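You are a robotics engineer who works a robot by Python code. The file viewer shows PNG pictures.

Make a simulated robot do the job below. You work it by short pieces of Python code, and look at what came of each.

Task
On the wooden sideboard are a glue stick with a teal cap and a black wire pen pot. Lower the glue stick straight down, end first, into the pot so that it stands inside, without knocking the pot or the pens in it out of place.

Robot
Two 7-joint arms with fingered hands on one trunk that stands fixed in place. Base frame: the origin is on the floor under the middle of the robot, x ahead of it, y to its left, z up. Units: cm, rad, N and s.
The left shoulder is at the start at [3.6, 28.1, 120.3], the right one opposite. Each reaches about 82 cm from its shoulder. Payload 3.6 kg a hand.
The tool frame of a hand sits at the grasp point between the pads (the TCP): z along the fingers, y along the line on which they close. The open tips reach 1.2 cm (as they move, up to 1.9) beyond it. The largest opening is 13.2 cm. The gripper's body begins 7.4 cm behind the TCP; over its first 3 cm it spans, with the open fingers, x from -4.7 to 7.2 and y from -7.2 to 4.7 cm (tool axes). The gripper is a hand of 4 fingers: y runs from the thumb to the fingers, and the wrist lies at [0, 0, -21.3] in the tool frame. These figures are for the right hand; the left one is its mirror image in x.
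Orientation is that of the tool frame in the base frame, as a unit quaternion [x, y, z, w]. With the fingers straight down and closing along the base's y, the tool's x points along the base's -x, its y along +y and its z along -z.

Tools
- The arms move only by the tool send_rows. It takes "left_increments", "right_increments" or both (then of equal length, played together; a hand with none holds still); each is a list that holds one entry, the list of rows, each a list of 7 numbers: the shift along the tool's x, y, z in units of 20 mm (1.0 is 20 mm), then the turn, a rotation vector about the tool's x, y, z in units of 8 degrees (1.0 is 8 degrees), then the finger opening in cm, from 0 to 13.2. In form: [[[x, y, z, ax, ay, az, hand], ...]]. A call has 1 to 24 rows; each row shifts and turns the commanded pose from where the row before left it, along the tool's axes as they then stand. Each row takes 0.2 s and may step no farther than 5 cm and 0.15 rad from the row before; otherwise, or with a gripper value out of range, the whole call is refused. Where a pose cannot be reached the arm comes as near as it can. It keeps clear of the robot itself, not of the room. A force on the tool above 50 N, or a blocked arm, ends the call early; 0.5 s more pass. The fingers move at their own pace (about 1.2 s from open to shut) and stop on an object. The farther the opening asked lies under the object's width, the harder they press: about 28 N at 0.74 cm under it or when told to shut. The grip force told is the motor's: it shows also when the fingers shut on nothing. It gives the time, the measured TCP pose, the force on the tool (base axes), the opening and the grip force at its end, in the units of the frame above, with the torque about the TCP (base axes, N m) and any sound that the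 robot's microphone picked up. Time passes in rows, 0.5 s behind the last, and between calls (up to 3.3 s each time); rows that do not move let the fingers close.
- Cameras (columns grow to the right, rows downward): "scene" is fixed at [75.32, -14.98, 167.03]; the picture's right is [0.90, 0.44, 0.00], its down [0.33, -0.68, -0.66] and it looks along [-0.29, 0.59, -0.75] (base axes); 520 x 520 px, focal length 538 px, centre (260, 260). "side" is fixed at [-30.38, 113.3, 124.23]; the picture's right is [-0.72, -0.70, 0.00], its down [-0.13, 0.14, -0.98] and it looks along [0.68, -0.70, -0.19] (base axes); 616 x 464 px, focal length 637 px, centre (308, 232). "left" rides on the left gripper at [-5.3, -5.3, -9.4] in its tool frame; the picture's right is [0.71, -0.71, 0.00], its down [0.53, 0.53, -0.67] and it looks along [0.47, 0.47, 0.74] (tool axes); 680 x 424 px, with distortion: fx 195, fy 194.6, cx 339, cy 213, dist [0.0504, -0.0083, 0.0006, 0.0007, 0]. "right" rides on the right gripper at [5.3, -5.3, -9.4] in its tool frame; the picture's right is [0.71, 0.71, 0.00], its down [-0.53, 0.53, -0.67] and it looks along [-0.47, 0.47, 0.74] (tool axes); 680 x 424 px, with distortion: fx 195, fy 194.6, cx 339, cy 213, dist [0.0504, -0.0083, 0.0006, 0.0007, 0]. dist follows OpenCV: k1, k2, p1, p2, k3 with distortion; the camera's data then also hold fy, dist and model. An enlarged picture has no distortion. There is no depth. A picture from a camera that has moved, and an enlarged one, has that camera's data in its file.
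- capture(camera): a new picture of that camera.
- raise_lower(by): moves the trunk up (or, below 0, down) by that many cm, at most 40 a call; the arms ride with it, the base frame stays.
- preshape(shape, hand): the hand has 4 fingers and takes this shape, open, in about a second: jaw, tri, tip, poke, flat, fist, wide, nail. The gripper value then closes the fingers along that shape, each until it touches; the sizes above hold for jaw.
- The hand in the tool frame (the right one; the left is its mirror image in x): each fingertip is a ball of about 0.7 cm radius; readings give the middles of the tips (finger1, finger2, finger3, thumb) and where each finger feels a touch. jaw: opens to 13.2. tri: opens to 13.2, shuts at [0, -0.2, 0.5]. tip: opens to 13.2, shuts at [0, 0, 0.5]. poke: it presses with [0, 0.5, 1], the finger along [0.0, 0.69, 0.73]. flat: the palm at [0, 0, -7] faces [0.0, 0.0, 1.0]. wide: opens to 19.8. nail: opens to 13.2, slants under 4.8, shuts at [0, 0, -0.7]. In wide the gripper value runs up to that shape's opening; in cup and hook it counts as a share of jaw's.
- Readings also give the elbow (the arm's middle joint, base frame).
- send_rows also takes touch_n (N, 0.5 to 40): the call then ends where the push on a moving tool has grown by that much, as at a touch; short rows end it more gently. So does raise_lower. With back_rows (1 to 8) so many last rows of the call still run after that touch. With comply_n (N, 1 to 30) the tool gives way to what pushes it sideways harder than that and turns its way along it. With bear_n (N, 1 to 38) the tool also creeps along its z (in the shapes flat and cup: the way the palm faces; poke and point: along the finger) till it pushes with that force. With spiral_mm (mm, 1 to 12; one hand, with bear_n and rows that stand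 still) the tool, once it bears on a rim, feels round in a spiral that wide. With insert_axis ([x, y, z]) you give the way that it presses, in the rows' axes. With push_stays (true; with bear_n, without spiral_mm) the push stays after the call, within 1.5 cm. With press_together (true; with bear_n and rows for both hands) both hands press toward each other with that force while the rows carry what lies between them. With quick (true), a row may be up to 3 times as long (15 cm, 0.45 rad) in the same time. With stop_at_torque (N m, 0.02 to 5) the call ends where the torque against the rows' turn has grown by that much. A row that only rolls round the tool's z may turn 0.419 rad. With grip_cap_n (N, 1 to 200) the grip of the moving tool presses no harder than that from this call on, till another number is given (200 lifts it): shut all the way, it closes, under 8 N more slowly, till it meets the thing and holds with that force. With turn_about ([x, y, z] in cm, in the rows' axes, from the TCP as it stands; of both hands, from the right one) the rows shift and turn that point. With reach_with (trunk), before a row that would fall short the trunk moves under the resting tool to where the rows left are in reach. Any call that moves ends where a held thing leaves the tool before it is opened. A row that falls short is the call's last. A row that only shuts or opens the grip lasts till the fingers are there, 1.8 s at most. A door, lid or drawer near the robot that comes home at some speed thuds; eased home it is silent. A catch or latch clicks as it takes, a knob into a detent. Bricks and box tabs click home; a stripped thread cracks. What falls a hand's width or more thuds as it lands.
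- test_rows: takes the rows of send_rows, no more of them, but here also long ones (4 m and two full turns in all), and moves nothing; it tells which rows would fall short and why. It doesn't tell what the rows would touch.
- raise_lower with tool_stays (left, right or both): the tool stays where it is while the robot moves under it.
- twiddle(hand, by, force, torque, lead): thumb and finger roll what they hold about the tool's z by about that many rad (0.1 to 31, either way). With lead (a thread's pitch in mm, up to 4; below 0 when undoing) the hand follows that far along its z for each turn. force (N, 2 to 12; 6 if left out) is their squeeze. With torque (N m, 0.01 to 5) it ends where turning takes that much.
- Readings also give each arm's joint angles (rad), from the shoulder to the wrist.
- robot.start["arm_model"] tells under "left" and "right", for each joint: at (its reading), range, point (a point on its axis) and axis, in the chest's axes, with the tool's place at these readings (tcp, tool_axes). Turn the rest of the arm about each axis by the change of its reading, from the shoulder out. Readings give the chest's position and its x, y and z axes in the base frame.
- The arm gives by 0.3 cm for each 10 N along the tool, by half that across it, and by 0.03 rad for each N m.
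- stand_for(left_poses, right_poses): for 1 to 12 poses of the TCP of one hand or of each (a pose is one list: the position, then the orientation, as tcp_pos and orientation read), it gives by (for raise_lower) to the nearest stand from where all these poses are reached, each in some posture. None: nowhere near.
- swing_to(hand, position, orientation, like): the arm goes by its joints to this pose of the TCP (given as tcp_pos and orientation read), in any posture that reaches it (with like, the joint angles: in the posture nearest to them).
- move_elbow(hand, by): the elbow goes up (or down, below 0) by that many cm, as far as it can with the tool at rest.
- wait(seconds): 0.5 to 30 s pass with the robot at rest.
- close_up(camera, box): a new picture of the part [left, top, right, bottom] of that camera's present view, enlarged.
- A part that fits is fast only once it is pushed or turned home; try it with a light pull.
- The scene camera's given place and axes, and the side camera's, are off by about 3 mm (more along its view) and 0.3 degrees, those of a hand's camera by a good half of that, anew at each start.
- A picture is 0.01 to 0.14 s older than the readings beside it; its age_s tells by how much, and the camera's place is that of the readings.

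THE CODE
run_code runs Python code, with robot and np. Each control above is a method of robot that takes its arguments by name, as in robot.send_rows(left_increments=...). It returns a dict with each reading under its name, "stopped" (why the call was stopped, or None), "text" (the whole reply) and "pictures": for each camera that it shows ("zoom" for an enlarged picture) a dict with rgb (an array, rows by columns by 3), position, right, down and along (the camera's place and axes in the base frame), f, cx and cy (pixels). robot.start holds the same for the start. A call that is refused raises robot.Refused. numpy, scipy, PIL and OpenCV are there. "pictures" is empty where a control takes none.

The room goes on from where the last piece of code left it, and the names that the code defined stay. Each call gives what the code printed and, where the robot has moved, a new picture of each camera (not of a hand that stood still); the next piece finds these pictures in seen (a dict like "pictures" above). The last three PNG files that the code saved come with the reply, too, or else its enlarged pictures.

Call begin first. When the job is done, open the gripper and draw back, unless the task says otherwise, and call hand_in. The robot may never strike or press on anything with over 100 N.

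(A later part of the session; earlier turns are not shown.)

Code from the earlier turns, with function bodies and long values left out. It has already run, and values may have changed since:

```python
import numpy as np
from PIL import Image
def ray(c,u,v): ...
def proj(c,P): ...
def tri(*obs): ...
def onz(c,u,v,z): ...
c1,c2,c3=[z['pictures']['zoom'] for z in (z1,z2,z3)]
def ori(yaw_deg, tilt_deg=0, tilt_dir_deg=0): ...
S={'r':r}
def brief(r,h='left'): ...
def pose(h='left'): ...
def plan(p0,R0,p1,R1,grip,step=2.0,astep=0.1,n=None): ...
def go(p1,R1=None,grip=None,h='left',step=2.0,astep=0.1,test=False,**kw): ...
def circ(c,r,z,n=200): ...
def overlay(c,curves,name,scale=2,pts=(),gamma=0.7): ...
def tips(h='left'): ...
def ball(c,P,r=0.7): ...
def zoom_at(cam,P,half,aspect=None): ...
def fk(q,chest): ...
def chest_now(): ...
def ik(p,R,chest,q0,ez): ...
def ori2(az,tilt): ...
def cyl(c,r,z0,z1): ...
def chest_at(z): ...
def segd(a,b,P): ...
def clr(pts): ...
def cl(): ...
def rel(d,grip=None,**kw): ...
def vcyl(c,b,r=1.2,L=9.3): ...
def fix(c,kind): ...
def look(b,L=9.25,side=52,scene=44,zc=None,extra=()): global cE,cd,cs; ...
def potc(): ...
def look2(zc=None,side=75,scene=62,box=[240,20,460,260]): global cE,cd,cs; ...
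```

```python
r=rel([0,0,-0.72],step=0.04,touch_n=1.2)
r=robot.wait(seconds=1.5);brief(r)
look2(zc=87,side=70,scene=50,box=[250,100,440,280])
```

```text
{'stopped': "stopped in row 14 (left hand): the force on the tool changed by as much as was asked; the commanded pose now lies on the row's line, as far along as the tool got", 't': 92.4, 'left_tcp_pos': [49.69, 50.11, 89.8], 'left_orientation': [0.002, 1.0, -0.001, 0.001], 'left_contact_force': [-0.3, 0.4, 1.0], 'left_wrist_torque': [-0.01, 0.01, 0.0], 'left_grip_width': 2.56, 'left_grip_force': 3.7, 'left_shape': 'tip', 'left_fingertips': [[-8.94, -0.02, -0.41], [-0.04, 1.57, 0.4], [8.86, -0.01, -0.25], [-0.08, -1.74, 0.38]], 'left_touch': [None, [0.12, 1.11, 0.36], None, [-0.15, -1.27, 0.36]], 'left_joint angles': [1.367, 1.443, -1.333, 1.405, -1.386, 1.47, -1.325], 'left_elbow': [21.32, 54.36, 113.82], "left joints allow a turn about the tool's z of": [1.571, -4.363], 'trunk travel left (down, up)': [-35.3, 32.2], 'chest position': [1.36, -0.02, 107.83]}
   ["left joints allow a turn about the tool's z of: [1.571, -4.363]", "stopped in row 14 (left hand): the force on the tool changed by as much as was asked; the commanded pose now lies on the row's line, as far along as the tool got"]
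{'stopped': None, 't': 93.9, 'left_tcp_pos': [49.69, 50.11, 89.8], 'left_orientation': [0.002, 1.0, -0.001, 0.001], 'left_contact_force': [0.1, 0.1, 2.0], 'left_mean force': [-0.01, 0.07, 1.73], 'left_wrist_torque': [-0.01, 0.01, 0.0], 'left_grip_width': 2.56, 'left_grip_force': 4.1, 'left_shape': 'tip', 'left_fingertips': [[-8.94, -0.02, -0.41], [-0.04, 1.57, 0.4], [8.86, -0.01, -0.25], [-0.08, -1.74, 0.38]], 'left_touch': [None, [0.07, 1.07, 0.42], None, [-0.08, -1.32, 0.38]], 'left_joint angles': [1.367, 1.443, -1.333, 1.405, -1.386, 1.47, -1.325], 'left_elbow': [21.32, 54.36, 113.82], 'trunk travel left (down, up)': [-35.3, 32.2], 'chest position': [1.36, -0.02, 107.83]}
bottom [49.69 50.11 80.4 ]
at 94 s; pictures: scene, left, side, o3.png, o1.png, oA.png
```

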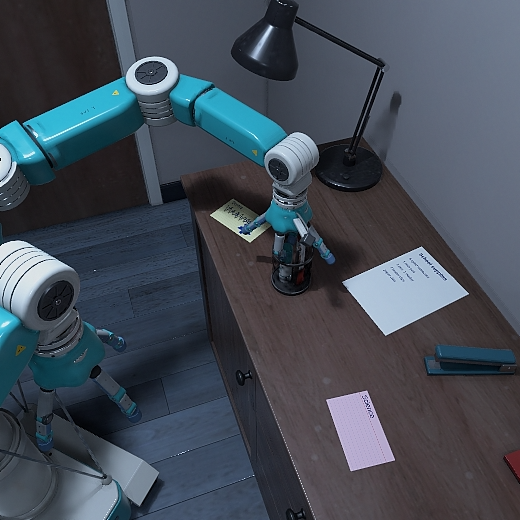

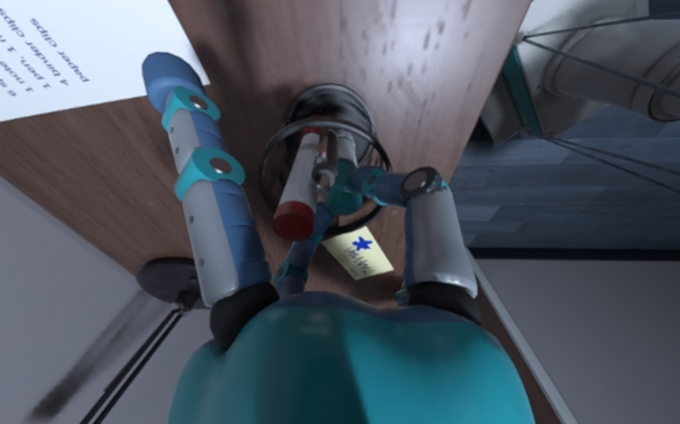

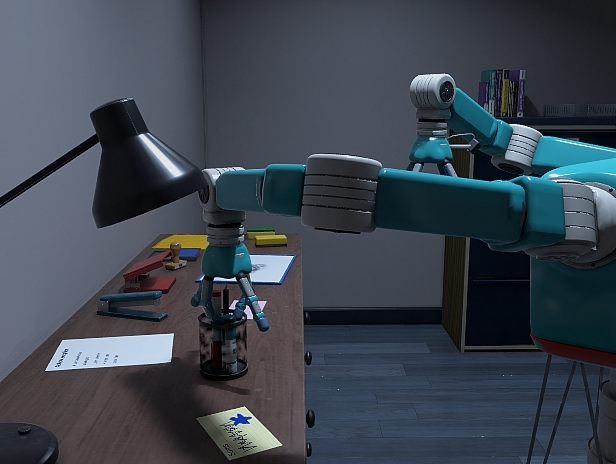

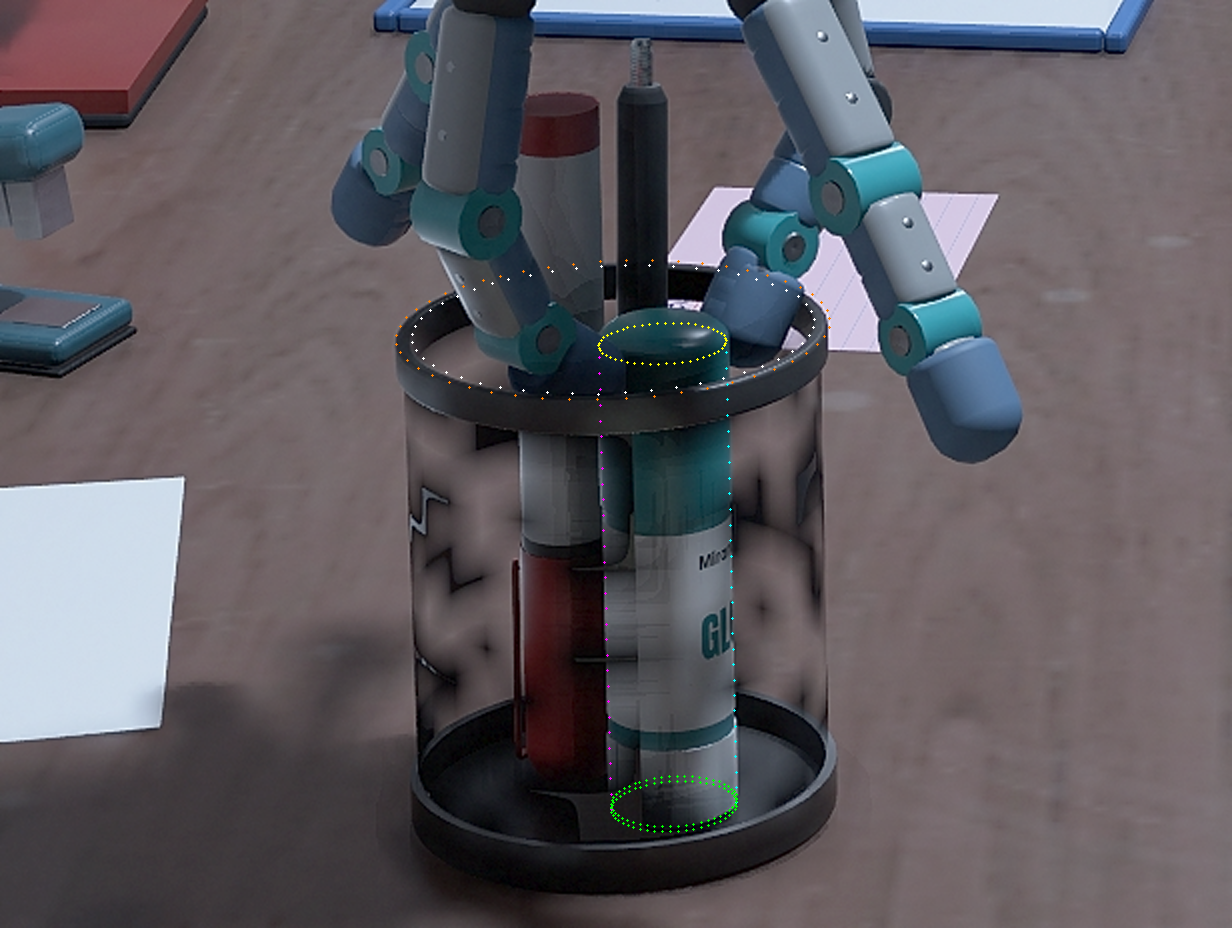

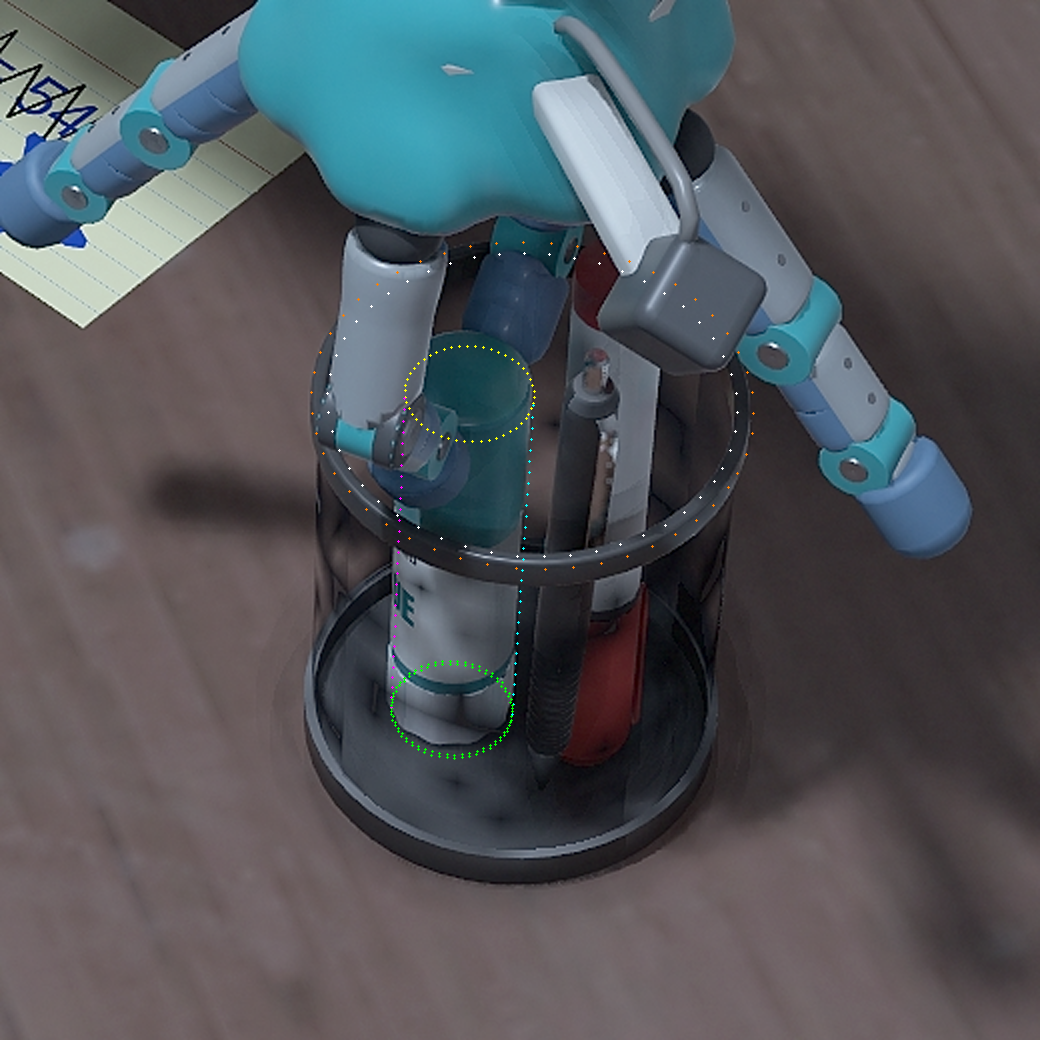

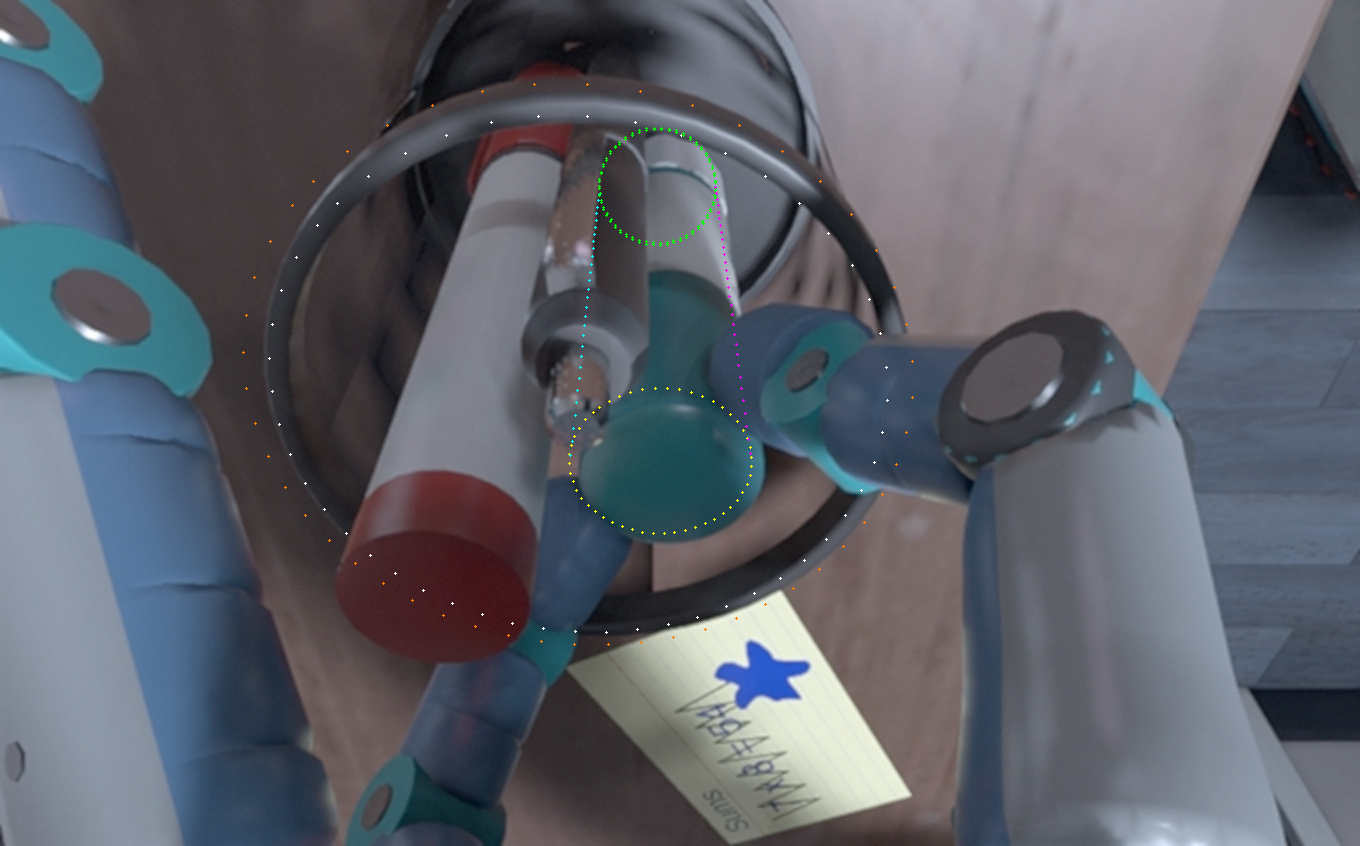

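```python
r=rel([0,0,0.05])
r=robot.send_rows(left_increments=[[[0,0,0,0,0,0,3.1]]*3]);brief(r);S['grip']=3.1
look2(zc=87,side=70,scene=50,box=[250,100,440,280])
```

```text
{'stopped': None, 't': 94.3, 'left_tcp_pos': [49.64, 50.16, 89.83], 'left_orientation': [0.002, 1.0, -0.001, 0.001], 'left_contact_force': [0.5, -0.8, 1.6], 'left_wrist_torque': [0.02, 0.01, -0.01], 'left_grip_width': 2.56, 'left_grip_force': 4.1, 'left_shape': 'tip', 'left_fingertips': [[-8.94, -0.02, -0.41], [-0.04, 1.57, 0.4], [8.86, -0.01, -0.25], [-0.08, -1.74, 0.38]], 'left_touch': [None, [0.11, 1.11, 0.33], None, [-0.17, -1.31, 0.46]], 'left_joint angles': [1.367, 1.445, -1.333, 1.407, -1.384, 1.47, -1.325], 'left_elbow': [20.95, 54.6, 113.76], "left joints allow a turn about the tool's z of": [1.571, -4.363], 'trunk travel left (down, up)': [-35.3, 32.2], 'chest position': [1.36, -0.02, 107.82]}
   ["left joints allow a turn about the tool's z of: [1.571, -4.363]"]
{'stopped': None, 't': 95.8, 'left_tcp_pos': [49.65, 50.15, 89.81], 'left_orientation': [0.002, 1.0, -0.001, 0.001], 'left_contact_force': [0.9, 0.3, 0.2], 'left_mean force': [0.05, -0.18, 0.33], 'left_wrist_torque': [0.03, -0.02, -0.03], 'left_grip_width': 3.2, 'left_grip_force': 0.0, 'left_shape': 'tip', 'left_fingertips': [[-9.54, -0.02, -0.82], [0.03, 2.11, 0.58], [9.47, 0.01, -0.81], [0.06, -2.17, 0.54]], 'left_touch': [None, [0.23, 3.41, 0.19], None, None], 'left_joint angles': [1.365, 1.445, -1.333, 1.407, -1.386, 1.47, -1.325], 'left_elbow': [20.95, 54.6, 113.76], "left joints allow a turn about the tool's z of": [1.571, -4.363], 'trunk travel left (down, up)': [-35.3, 32.2], 'chest position': [1.37, -0.02, 107.83]}
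   ["left joints allow a turn about the tool's z of: [1.571, -4.363]"]
bottom [49.65 50.15 80.41]
at 96 s; pictures: scene, left, side, o3.png, o1.png, oA.png
```

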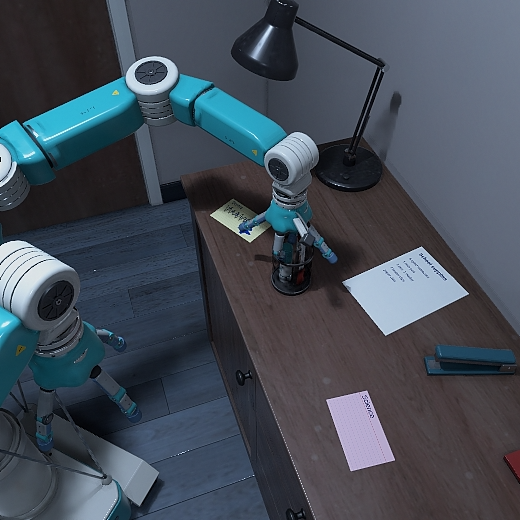

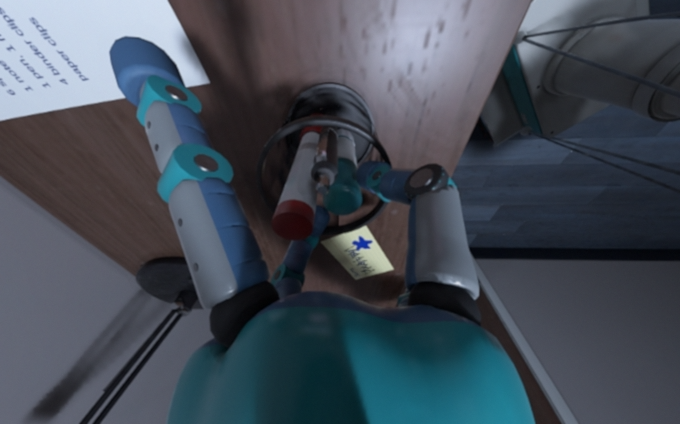

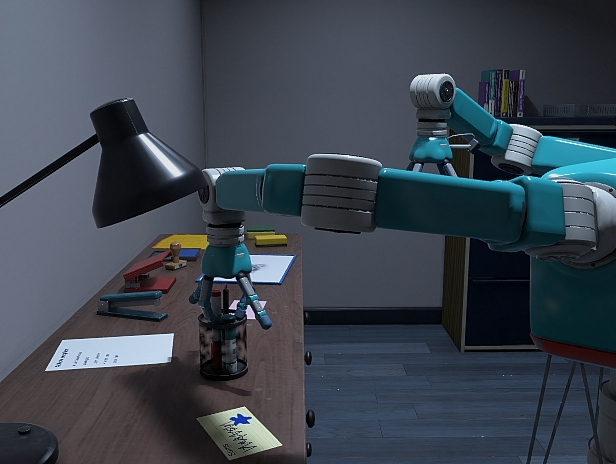

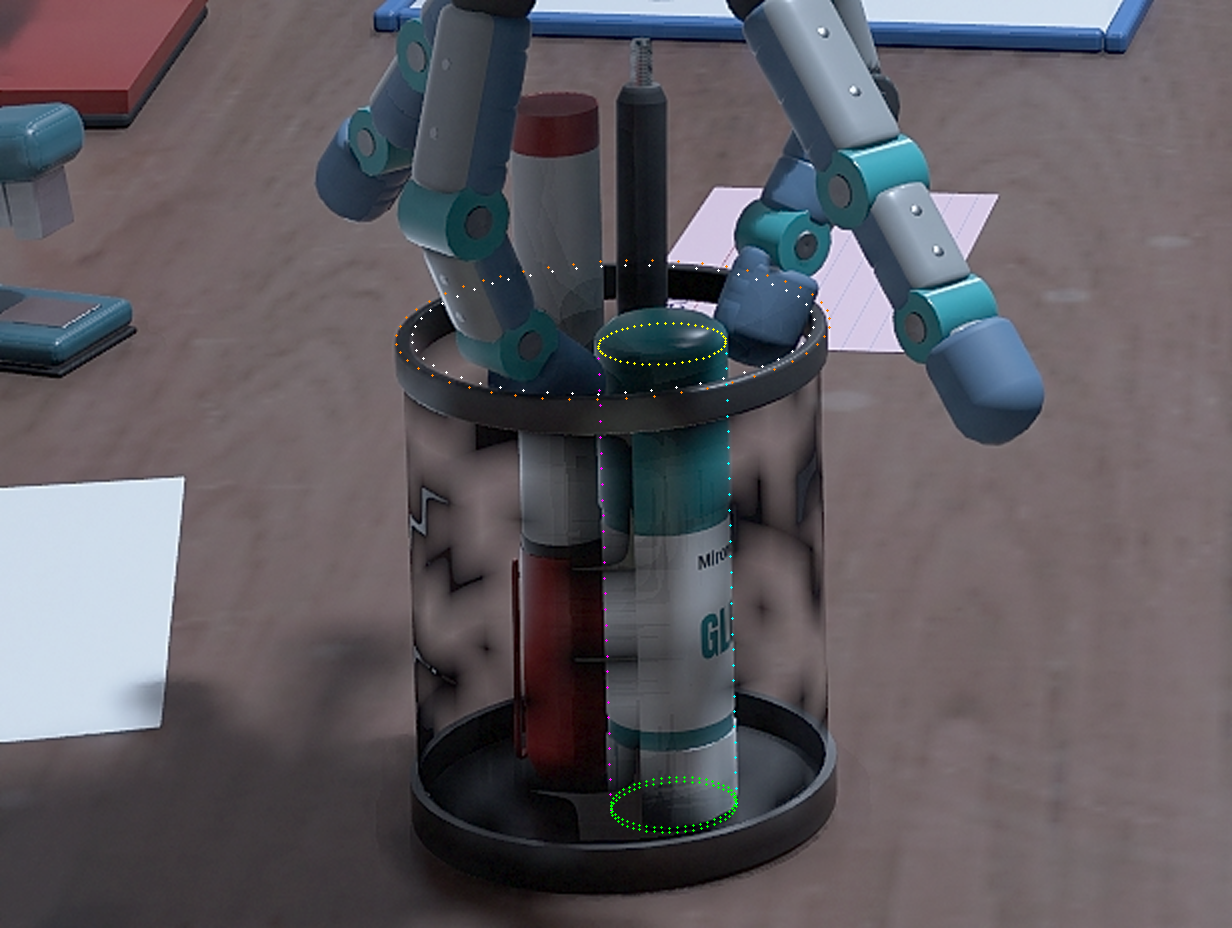

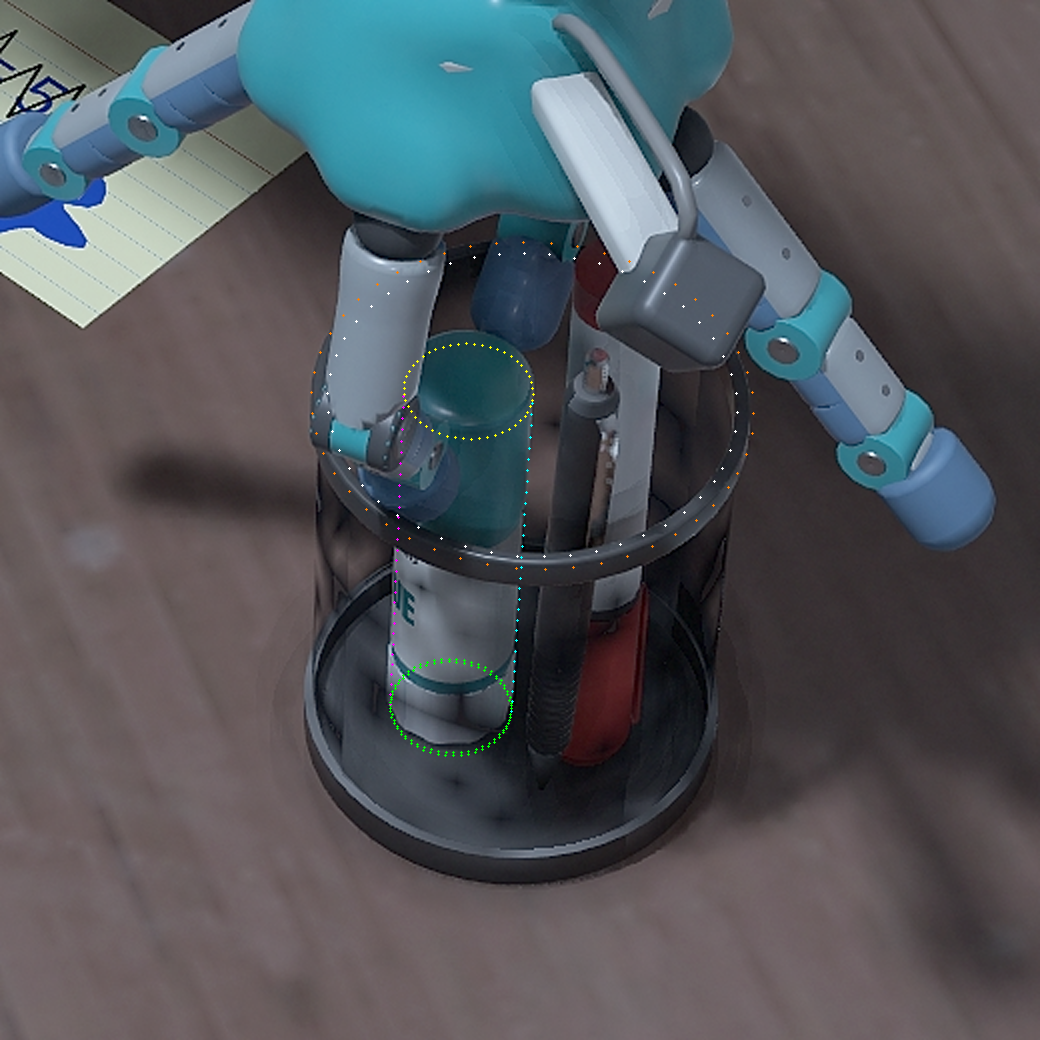

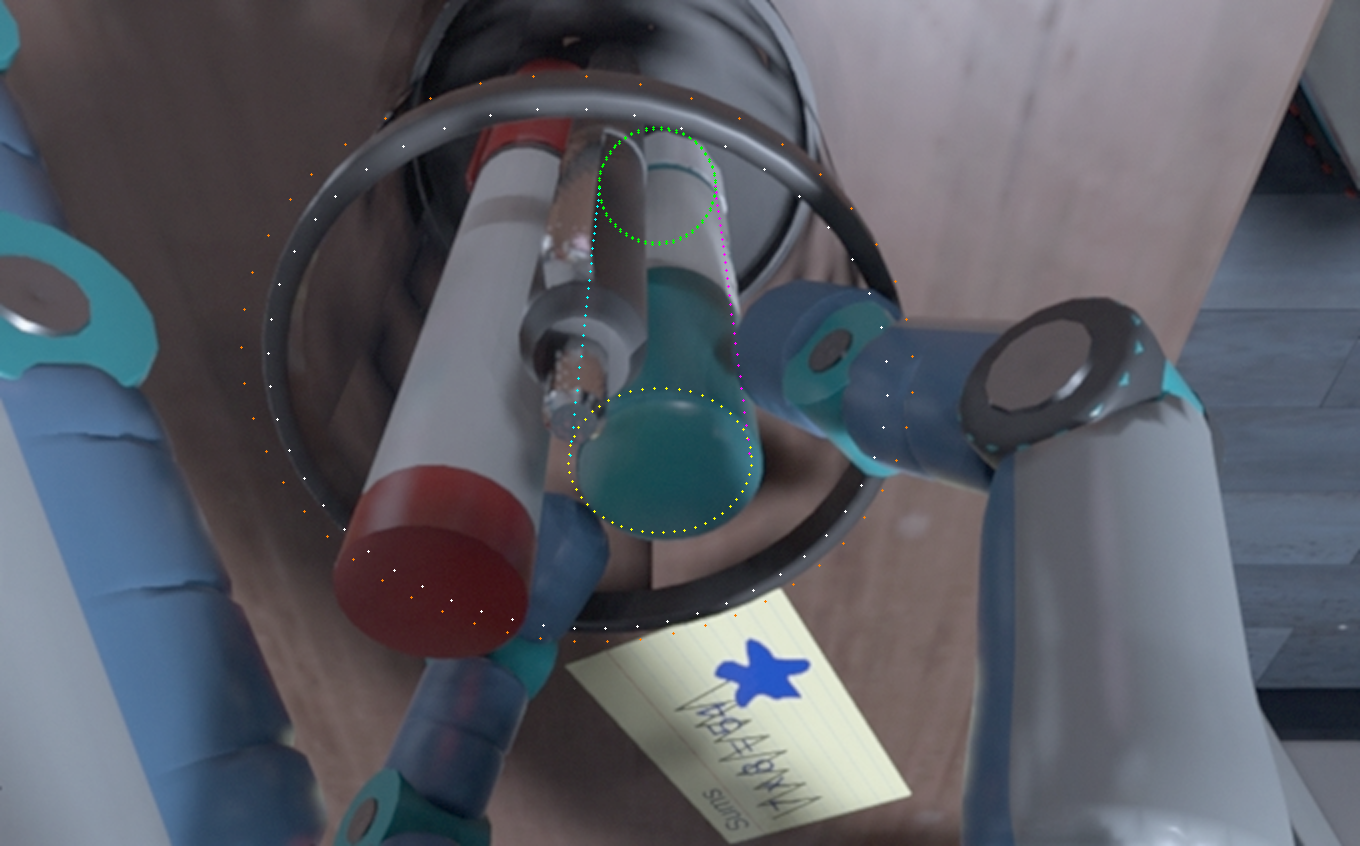

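```python
r=rel([0,0,2.0],step=0.25)
r=rel([-0.2,0,11],step=0.8)
cs=robot.close_up(camera='scene',box=[247,220,337,310])['pictures']['zoom']
cd=robot.close_up(camera='side',box=[160,255,290,390])['pictures']['zoom']
cE=robot.close_up(camera='left',box=[240,20,460,170])['pictures']['zoom']
Image.fromarray(np.hstack([c1['rgb'],cs['rgb']])).save('o1.png')
Image.fromarray(np.hstack([c3['rgb'],cd['rgb']])).save('o3.png')
Image.fromarray(cE['rgb']).save('oA.png')
```

```text
{'stopped': None, 't': 97.9, 'left_tcp_pos': [49.57, 50.22, 91.99], 'left_orientation': [0.002, 1.0, -0.001, 0.001], 'left_contact_force': [0.2, 0.1, 0.5], 'left_wrist_torque': [-0.01, 0.0, -0.01], 'left_grip_width': 3.07, 'left_grip_force': 0.0, 'left_shape': 'tip', 'left_fingertips': [[-9.59, 0.01, -0.91], [0.0, 2.16, 0.46], [9.32, -0.04, -0.6], [0.06, -2.17, 0.54]], 'left_joint angles': [1.396, 1.452, -1.318, 1.401, -1.379, 1.517, -1.325], 'left_elbow': [20.79, 54.55, 114.57], "left joints allow a turn about the tool's z of": [1.571, -4.363], 'trunk travel left (down, up)': [-35.3, 32.2], 'chest position': [1.37, -0.01, 107.83]}
   ["left joints allow a turn about the tool's z of: [1.571, -4.363]"]
{'stopped': None, 't': 101.1, 'left_tcp_pos': [49.58, 50.11, 103.16], 'left_orientation': [0.002, 1.0, -0.001, 0.001], 'left_contact_force': [0.0, 0.4, 0.0], 'left_wrist_torque': [0.03, 0.01, -0.01], 'left_grip_width': 3.07, 'left_grip_force': 0.0, 'left_shape': 'tip', 'left_fingertips': [[-9.59, 0.01, -0.91], [0.0, 2.16, 0.46], [9.11, 0.03, -0.51], [0.06, -2.17, 0.54]], 'left_joint angles': [1.588, 1.44, -1.243, 1.278, -1.368, 1.789, -1.361], 'left_elbow': [21.37, 53.39, 117.69], "left joints allow a turn about the tool's z of": [1.571, -4.363], 'trunk travel left (down, up)': [-35.3, 32.2], 'chest position':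 [1.38, -0.02, 107.82]}
   ["left joints allow a turn about the tool's z of: [1.571, -4.363]"]
at 101 s; pictures: scene, left, side, o1.png, o3.png, oA.png
```

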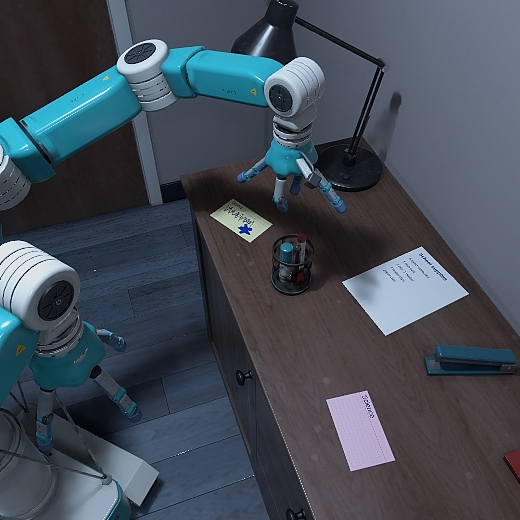

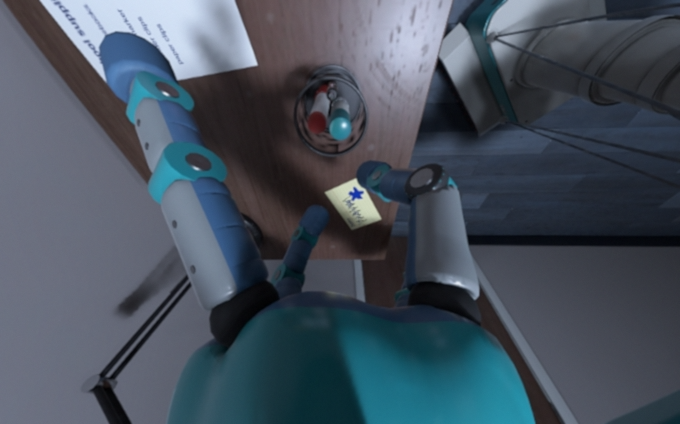

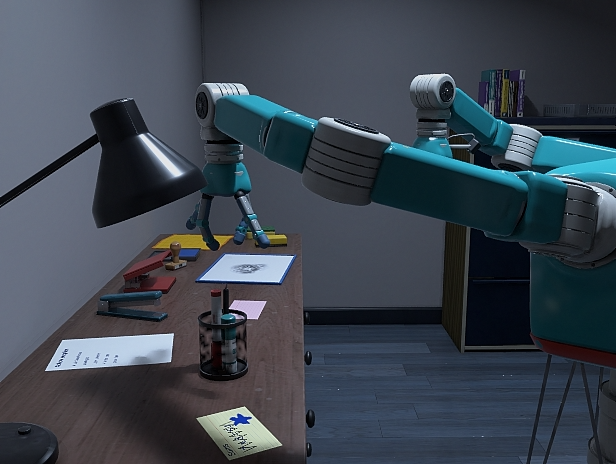

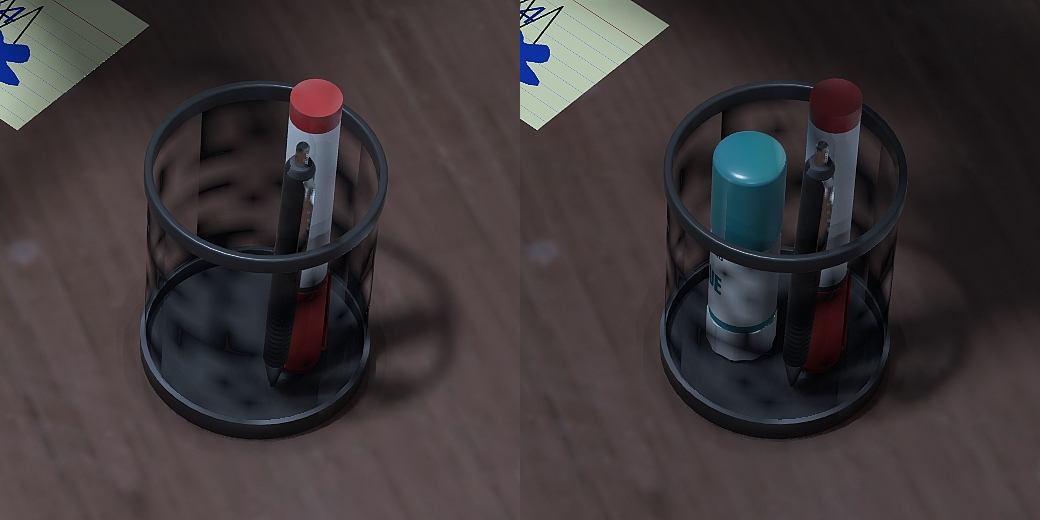

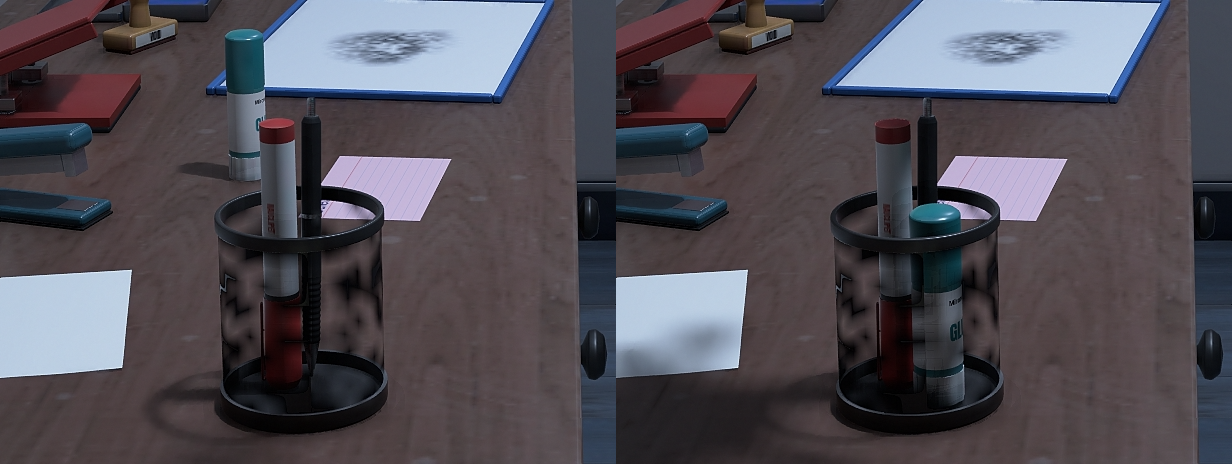

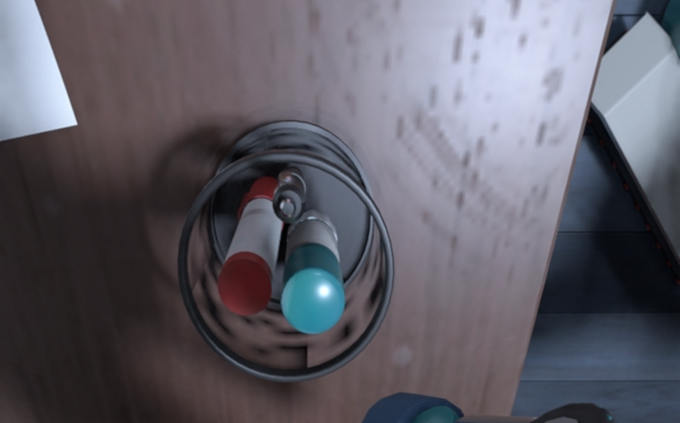

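```python
r=go([37,42,106],ori(0),grip=3.1)
r=rel([0,0,0],grip=13.2)
r=robot.raise_lower(by=11);brief(r)
r=robot.wait(seconds=3);brief(r)
cs=robot.close_up(camera='scene',box=[247,220,337,310])['pictures']['zoom']
Image.fromarray(np.hstack([c1['rgb'],cs['rgb']])).save('o1.png')
```

```text
{'stopped': None, 't': 103.2, 'left_tcp_pos': [36.93, 42.02, 105.84], 'left_orientation': [-0.002, 1.0, 0.0, 0.001], 'left_contact_force': [-0.9, -0.2, -0.1], 'left_wrist_torque': [-0.02, -0.04, -0.03], 'left_grip_width': 3.07, 'left_grip_force': 0.0, 'left_shape': 'tip', 'left_fingertips': [[-9.59, 0.01, -0.91], [0.0, 2.16, 0.46], [9.11, 0.03, -0.51], [0.06, -2.17, 0.54]], 'left_joint angles': [1.613, 1.733, -1.122, 1.937, -1.152, 1.801, -0.927], 'left_elbow': [12.97, 56.6, 119.71], "left joints allow a turn about the tool's z of": [2.094, -3.84], 'trunk travel left (down, up)': [-35.3, 32.2], 'chest position': [1.37, -0.01, 107.83]}
   ["left joints allow a turn about the tool's z of: [2.094, -3.84]"]
{'stopped': None, 't': 104.5, 'left_tcp_pos': [36.93, 42.0, 105.88], 'left_orientation': [-0.002, 1.0, 0.0, 0.0], 'left_contact_force': [0.3, 0.1, 0.6], 'left_mean force': [-0.11, 0.02, 0.12], 'left_wrist_torque': [-0.01, -0.02, 0.0], 'left_grip_width': 13.18, 'left_grip_force': 0.1, 'left_shape': 'tip', 'left_fingertips': [[-9.59, 0.01, -0.91], [0.06, 7.26, 0.51], [9.11, 0.03, -0.51], [0.0, -7.31, 0.41]], 'left_joint angles': [1.613, 1.731, -1.121, 1.936, -1.15, 1.803, -0.929], 'left_elbow': [12.91, 56.32, 119.73], "left joints allow a turn about the tool's z of": [2.094, -3.84], 'trunk travel left (down, up)': [-35.3, 32.2], 'chest position': [1.36, -0.01, 107.83]}
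   ["left joints allow a turn about the tool's z of: [2.094, -3.84]"]
{'stopped': None, 't': 106.4, 'left_tcp_pos': [37.08, 42.1, 116.91], 'left_orientation': [-0.002, 1.0, 0.0, 0.0], 'left_contact_force': [0.0, -0.7, -0.2], 'left_wrist_torque': [0.01, 0.02, -0.01], 'left_grip_width': 13.18, 'left_grip_force': 0.1, 'left_shape': 'tip', 'left_fingertips': [[-9.59, 0.01, -0.91], [0.06, 7.26, 0.51], [9.11, 0.03, -0.51], [0.0, -7.31, 0.41]], 'left_joint angles': [1.187, 1.599, -0.637, 1.887, -1.229, 1.943, -0.88], 'left_elbow': [14.59, 56.54, 126.94], 'trunk travel left (down, up)': [-46.3, 21.2], 'chest position': [0.51, 0.02, 118.56]}
{'stopped': None, 't': 109.4, 'left_tcp_pos': [36.92, 41.93, 116.94], 'left_orientation': [-0.002, 1.0, 0.0, 0.0], 'left_contact_force': [0.8, 0.5, 0.2], 'left_mean force': [0.24, 0.03, -0.12], 'left_wrist_torque': [0.0, 0.03, -0.02], 'left_grip_width': 13.18, 'left_grip_force': 0.1, 'left_shape': 'tip', 'left_fingertips': [[-9.59, 0.01, -0.91], [0.06, 7.26, 0.51], [9.11, 0.03, -0.51], [0.0, -7.31, 0.41]], 'left_joint angles': [1.189, 1.599, -0.639, 1.887, -1.229, 1.944, -0.88], 'left_elbow': [14.59, 56.54, 126.94], 'trunk travel left (down, up)': [-46.3, 21.2], 'chest position': [0.48, 0.01, 118.57]}
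at 109 s; pictures: scene, right, left, side, o1.png
```

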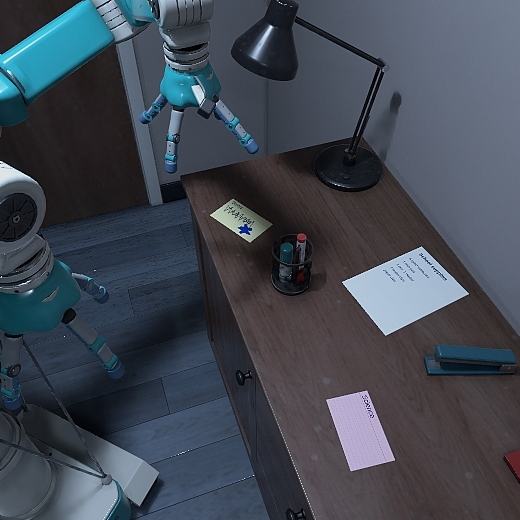

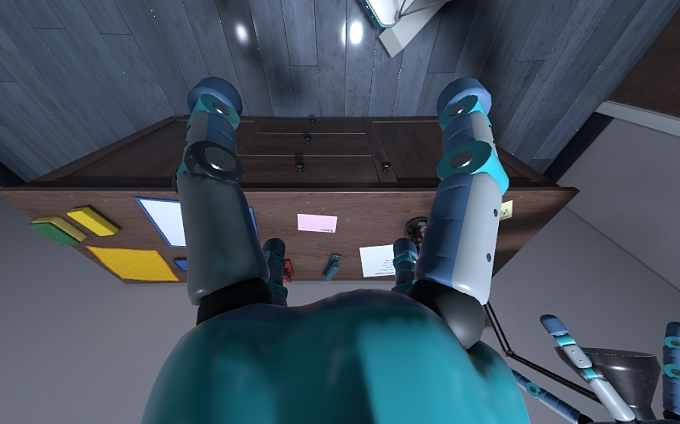

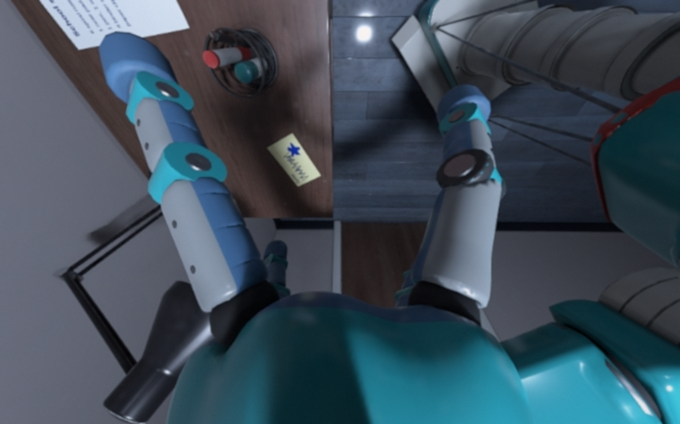

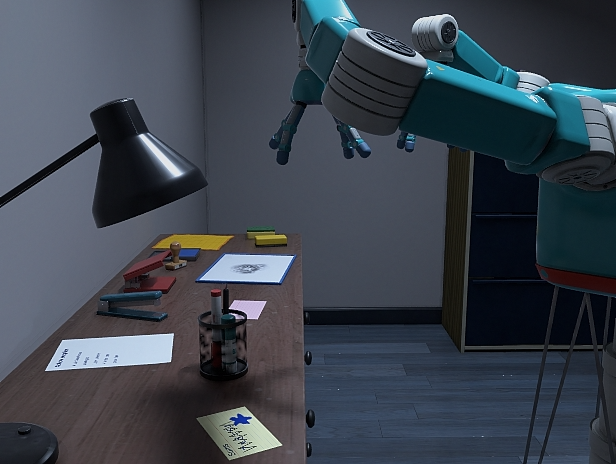

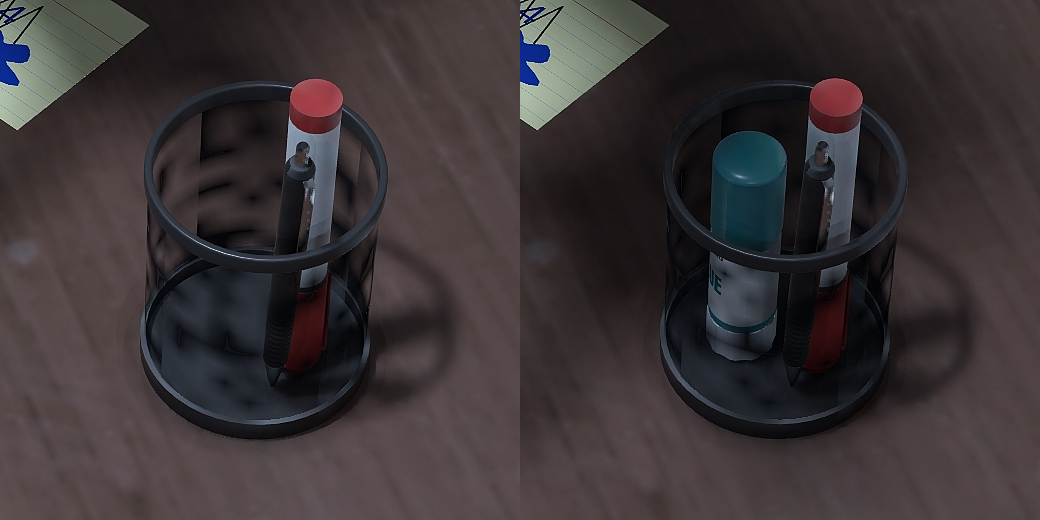

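Request:
hand_in()

```text
Handed in.
```

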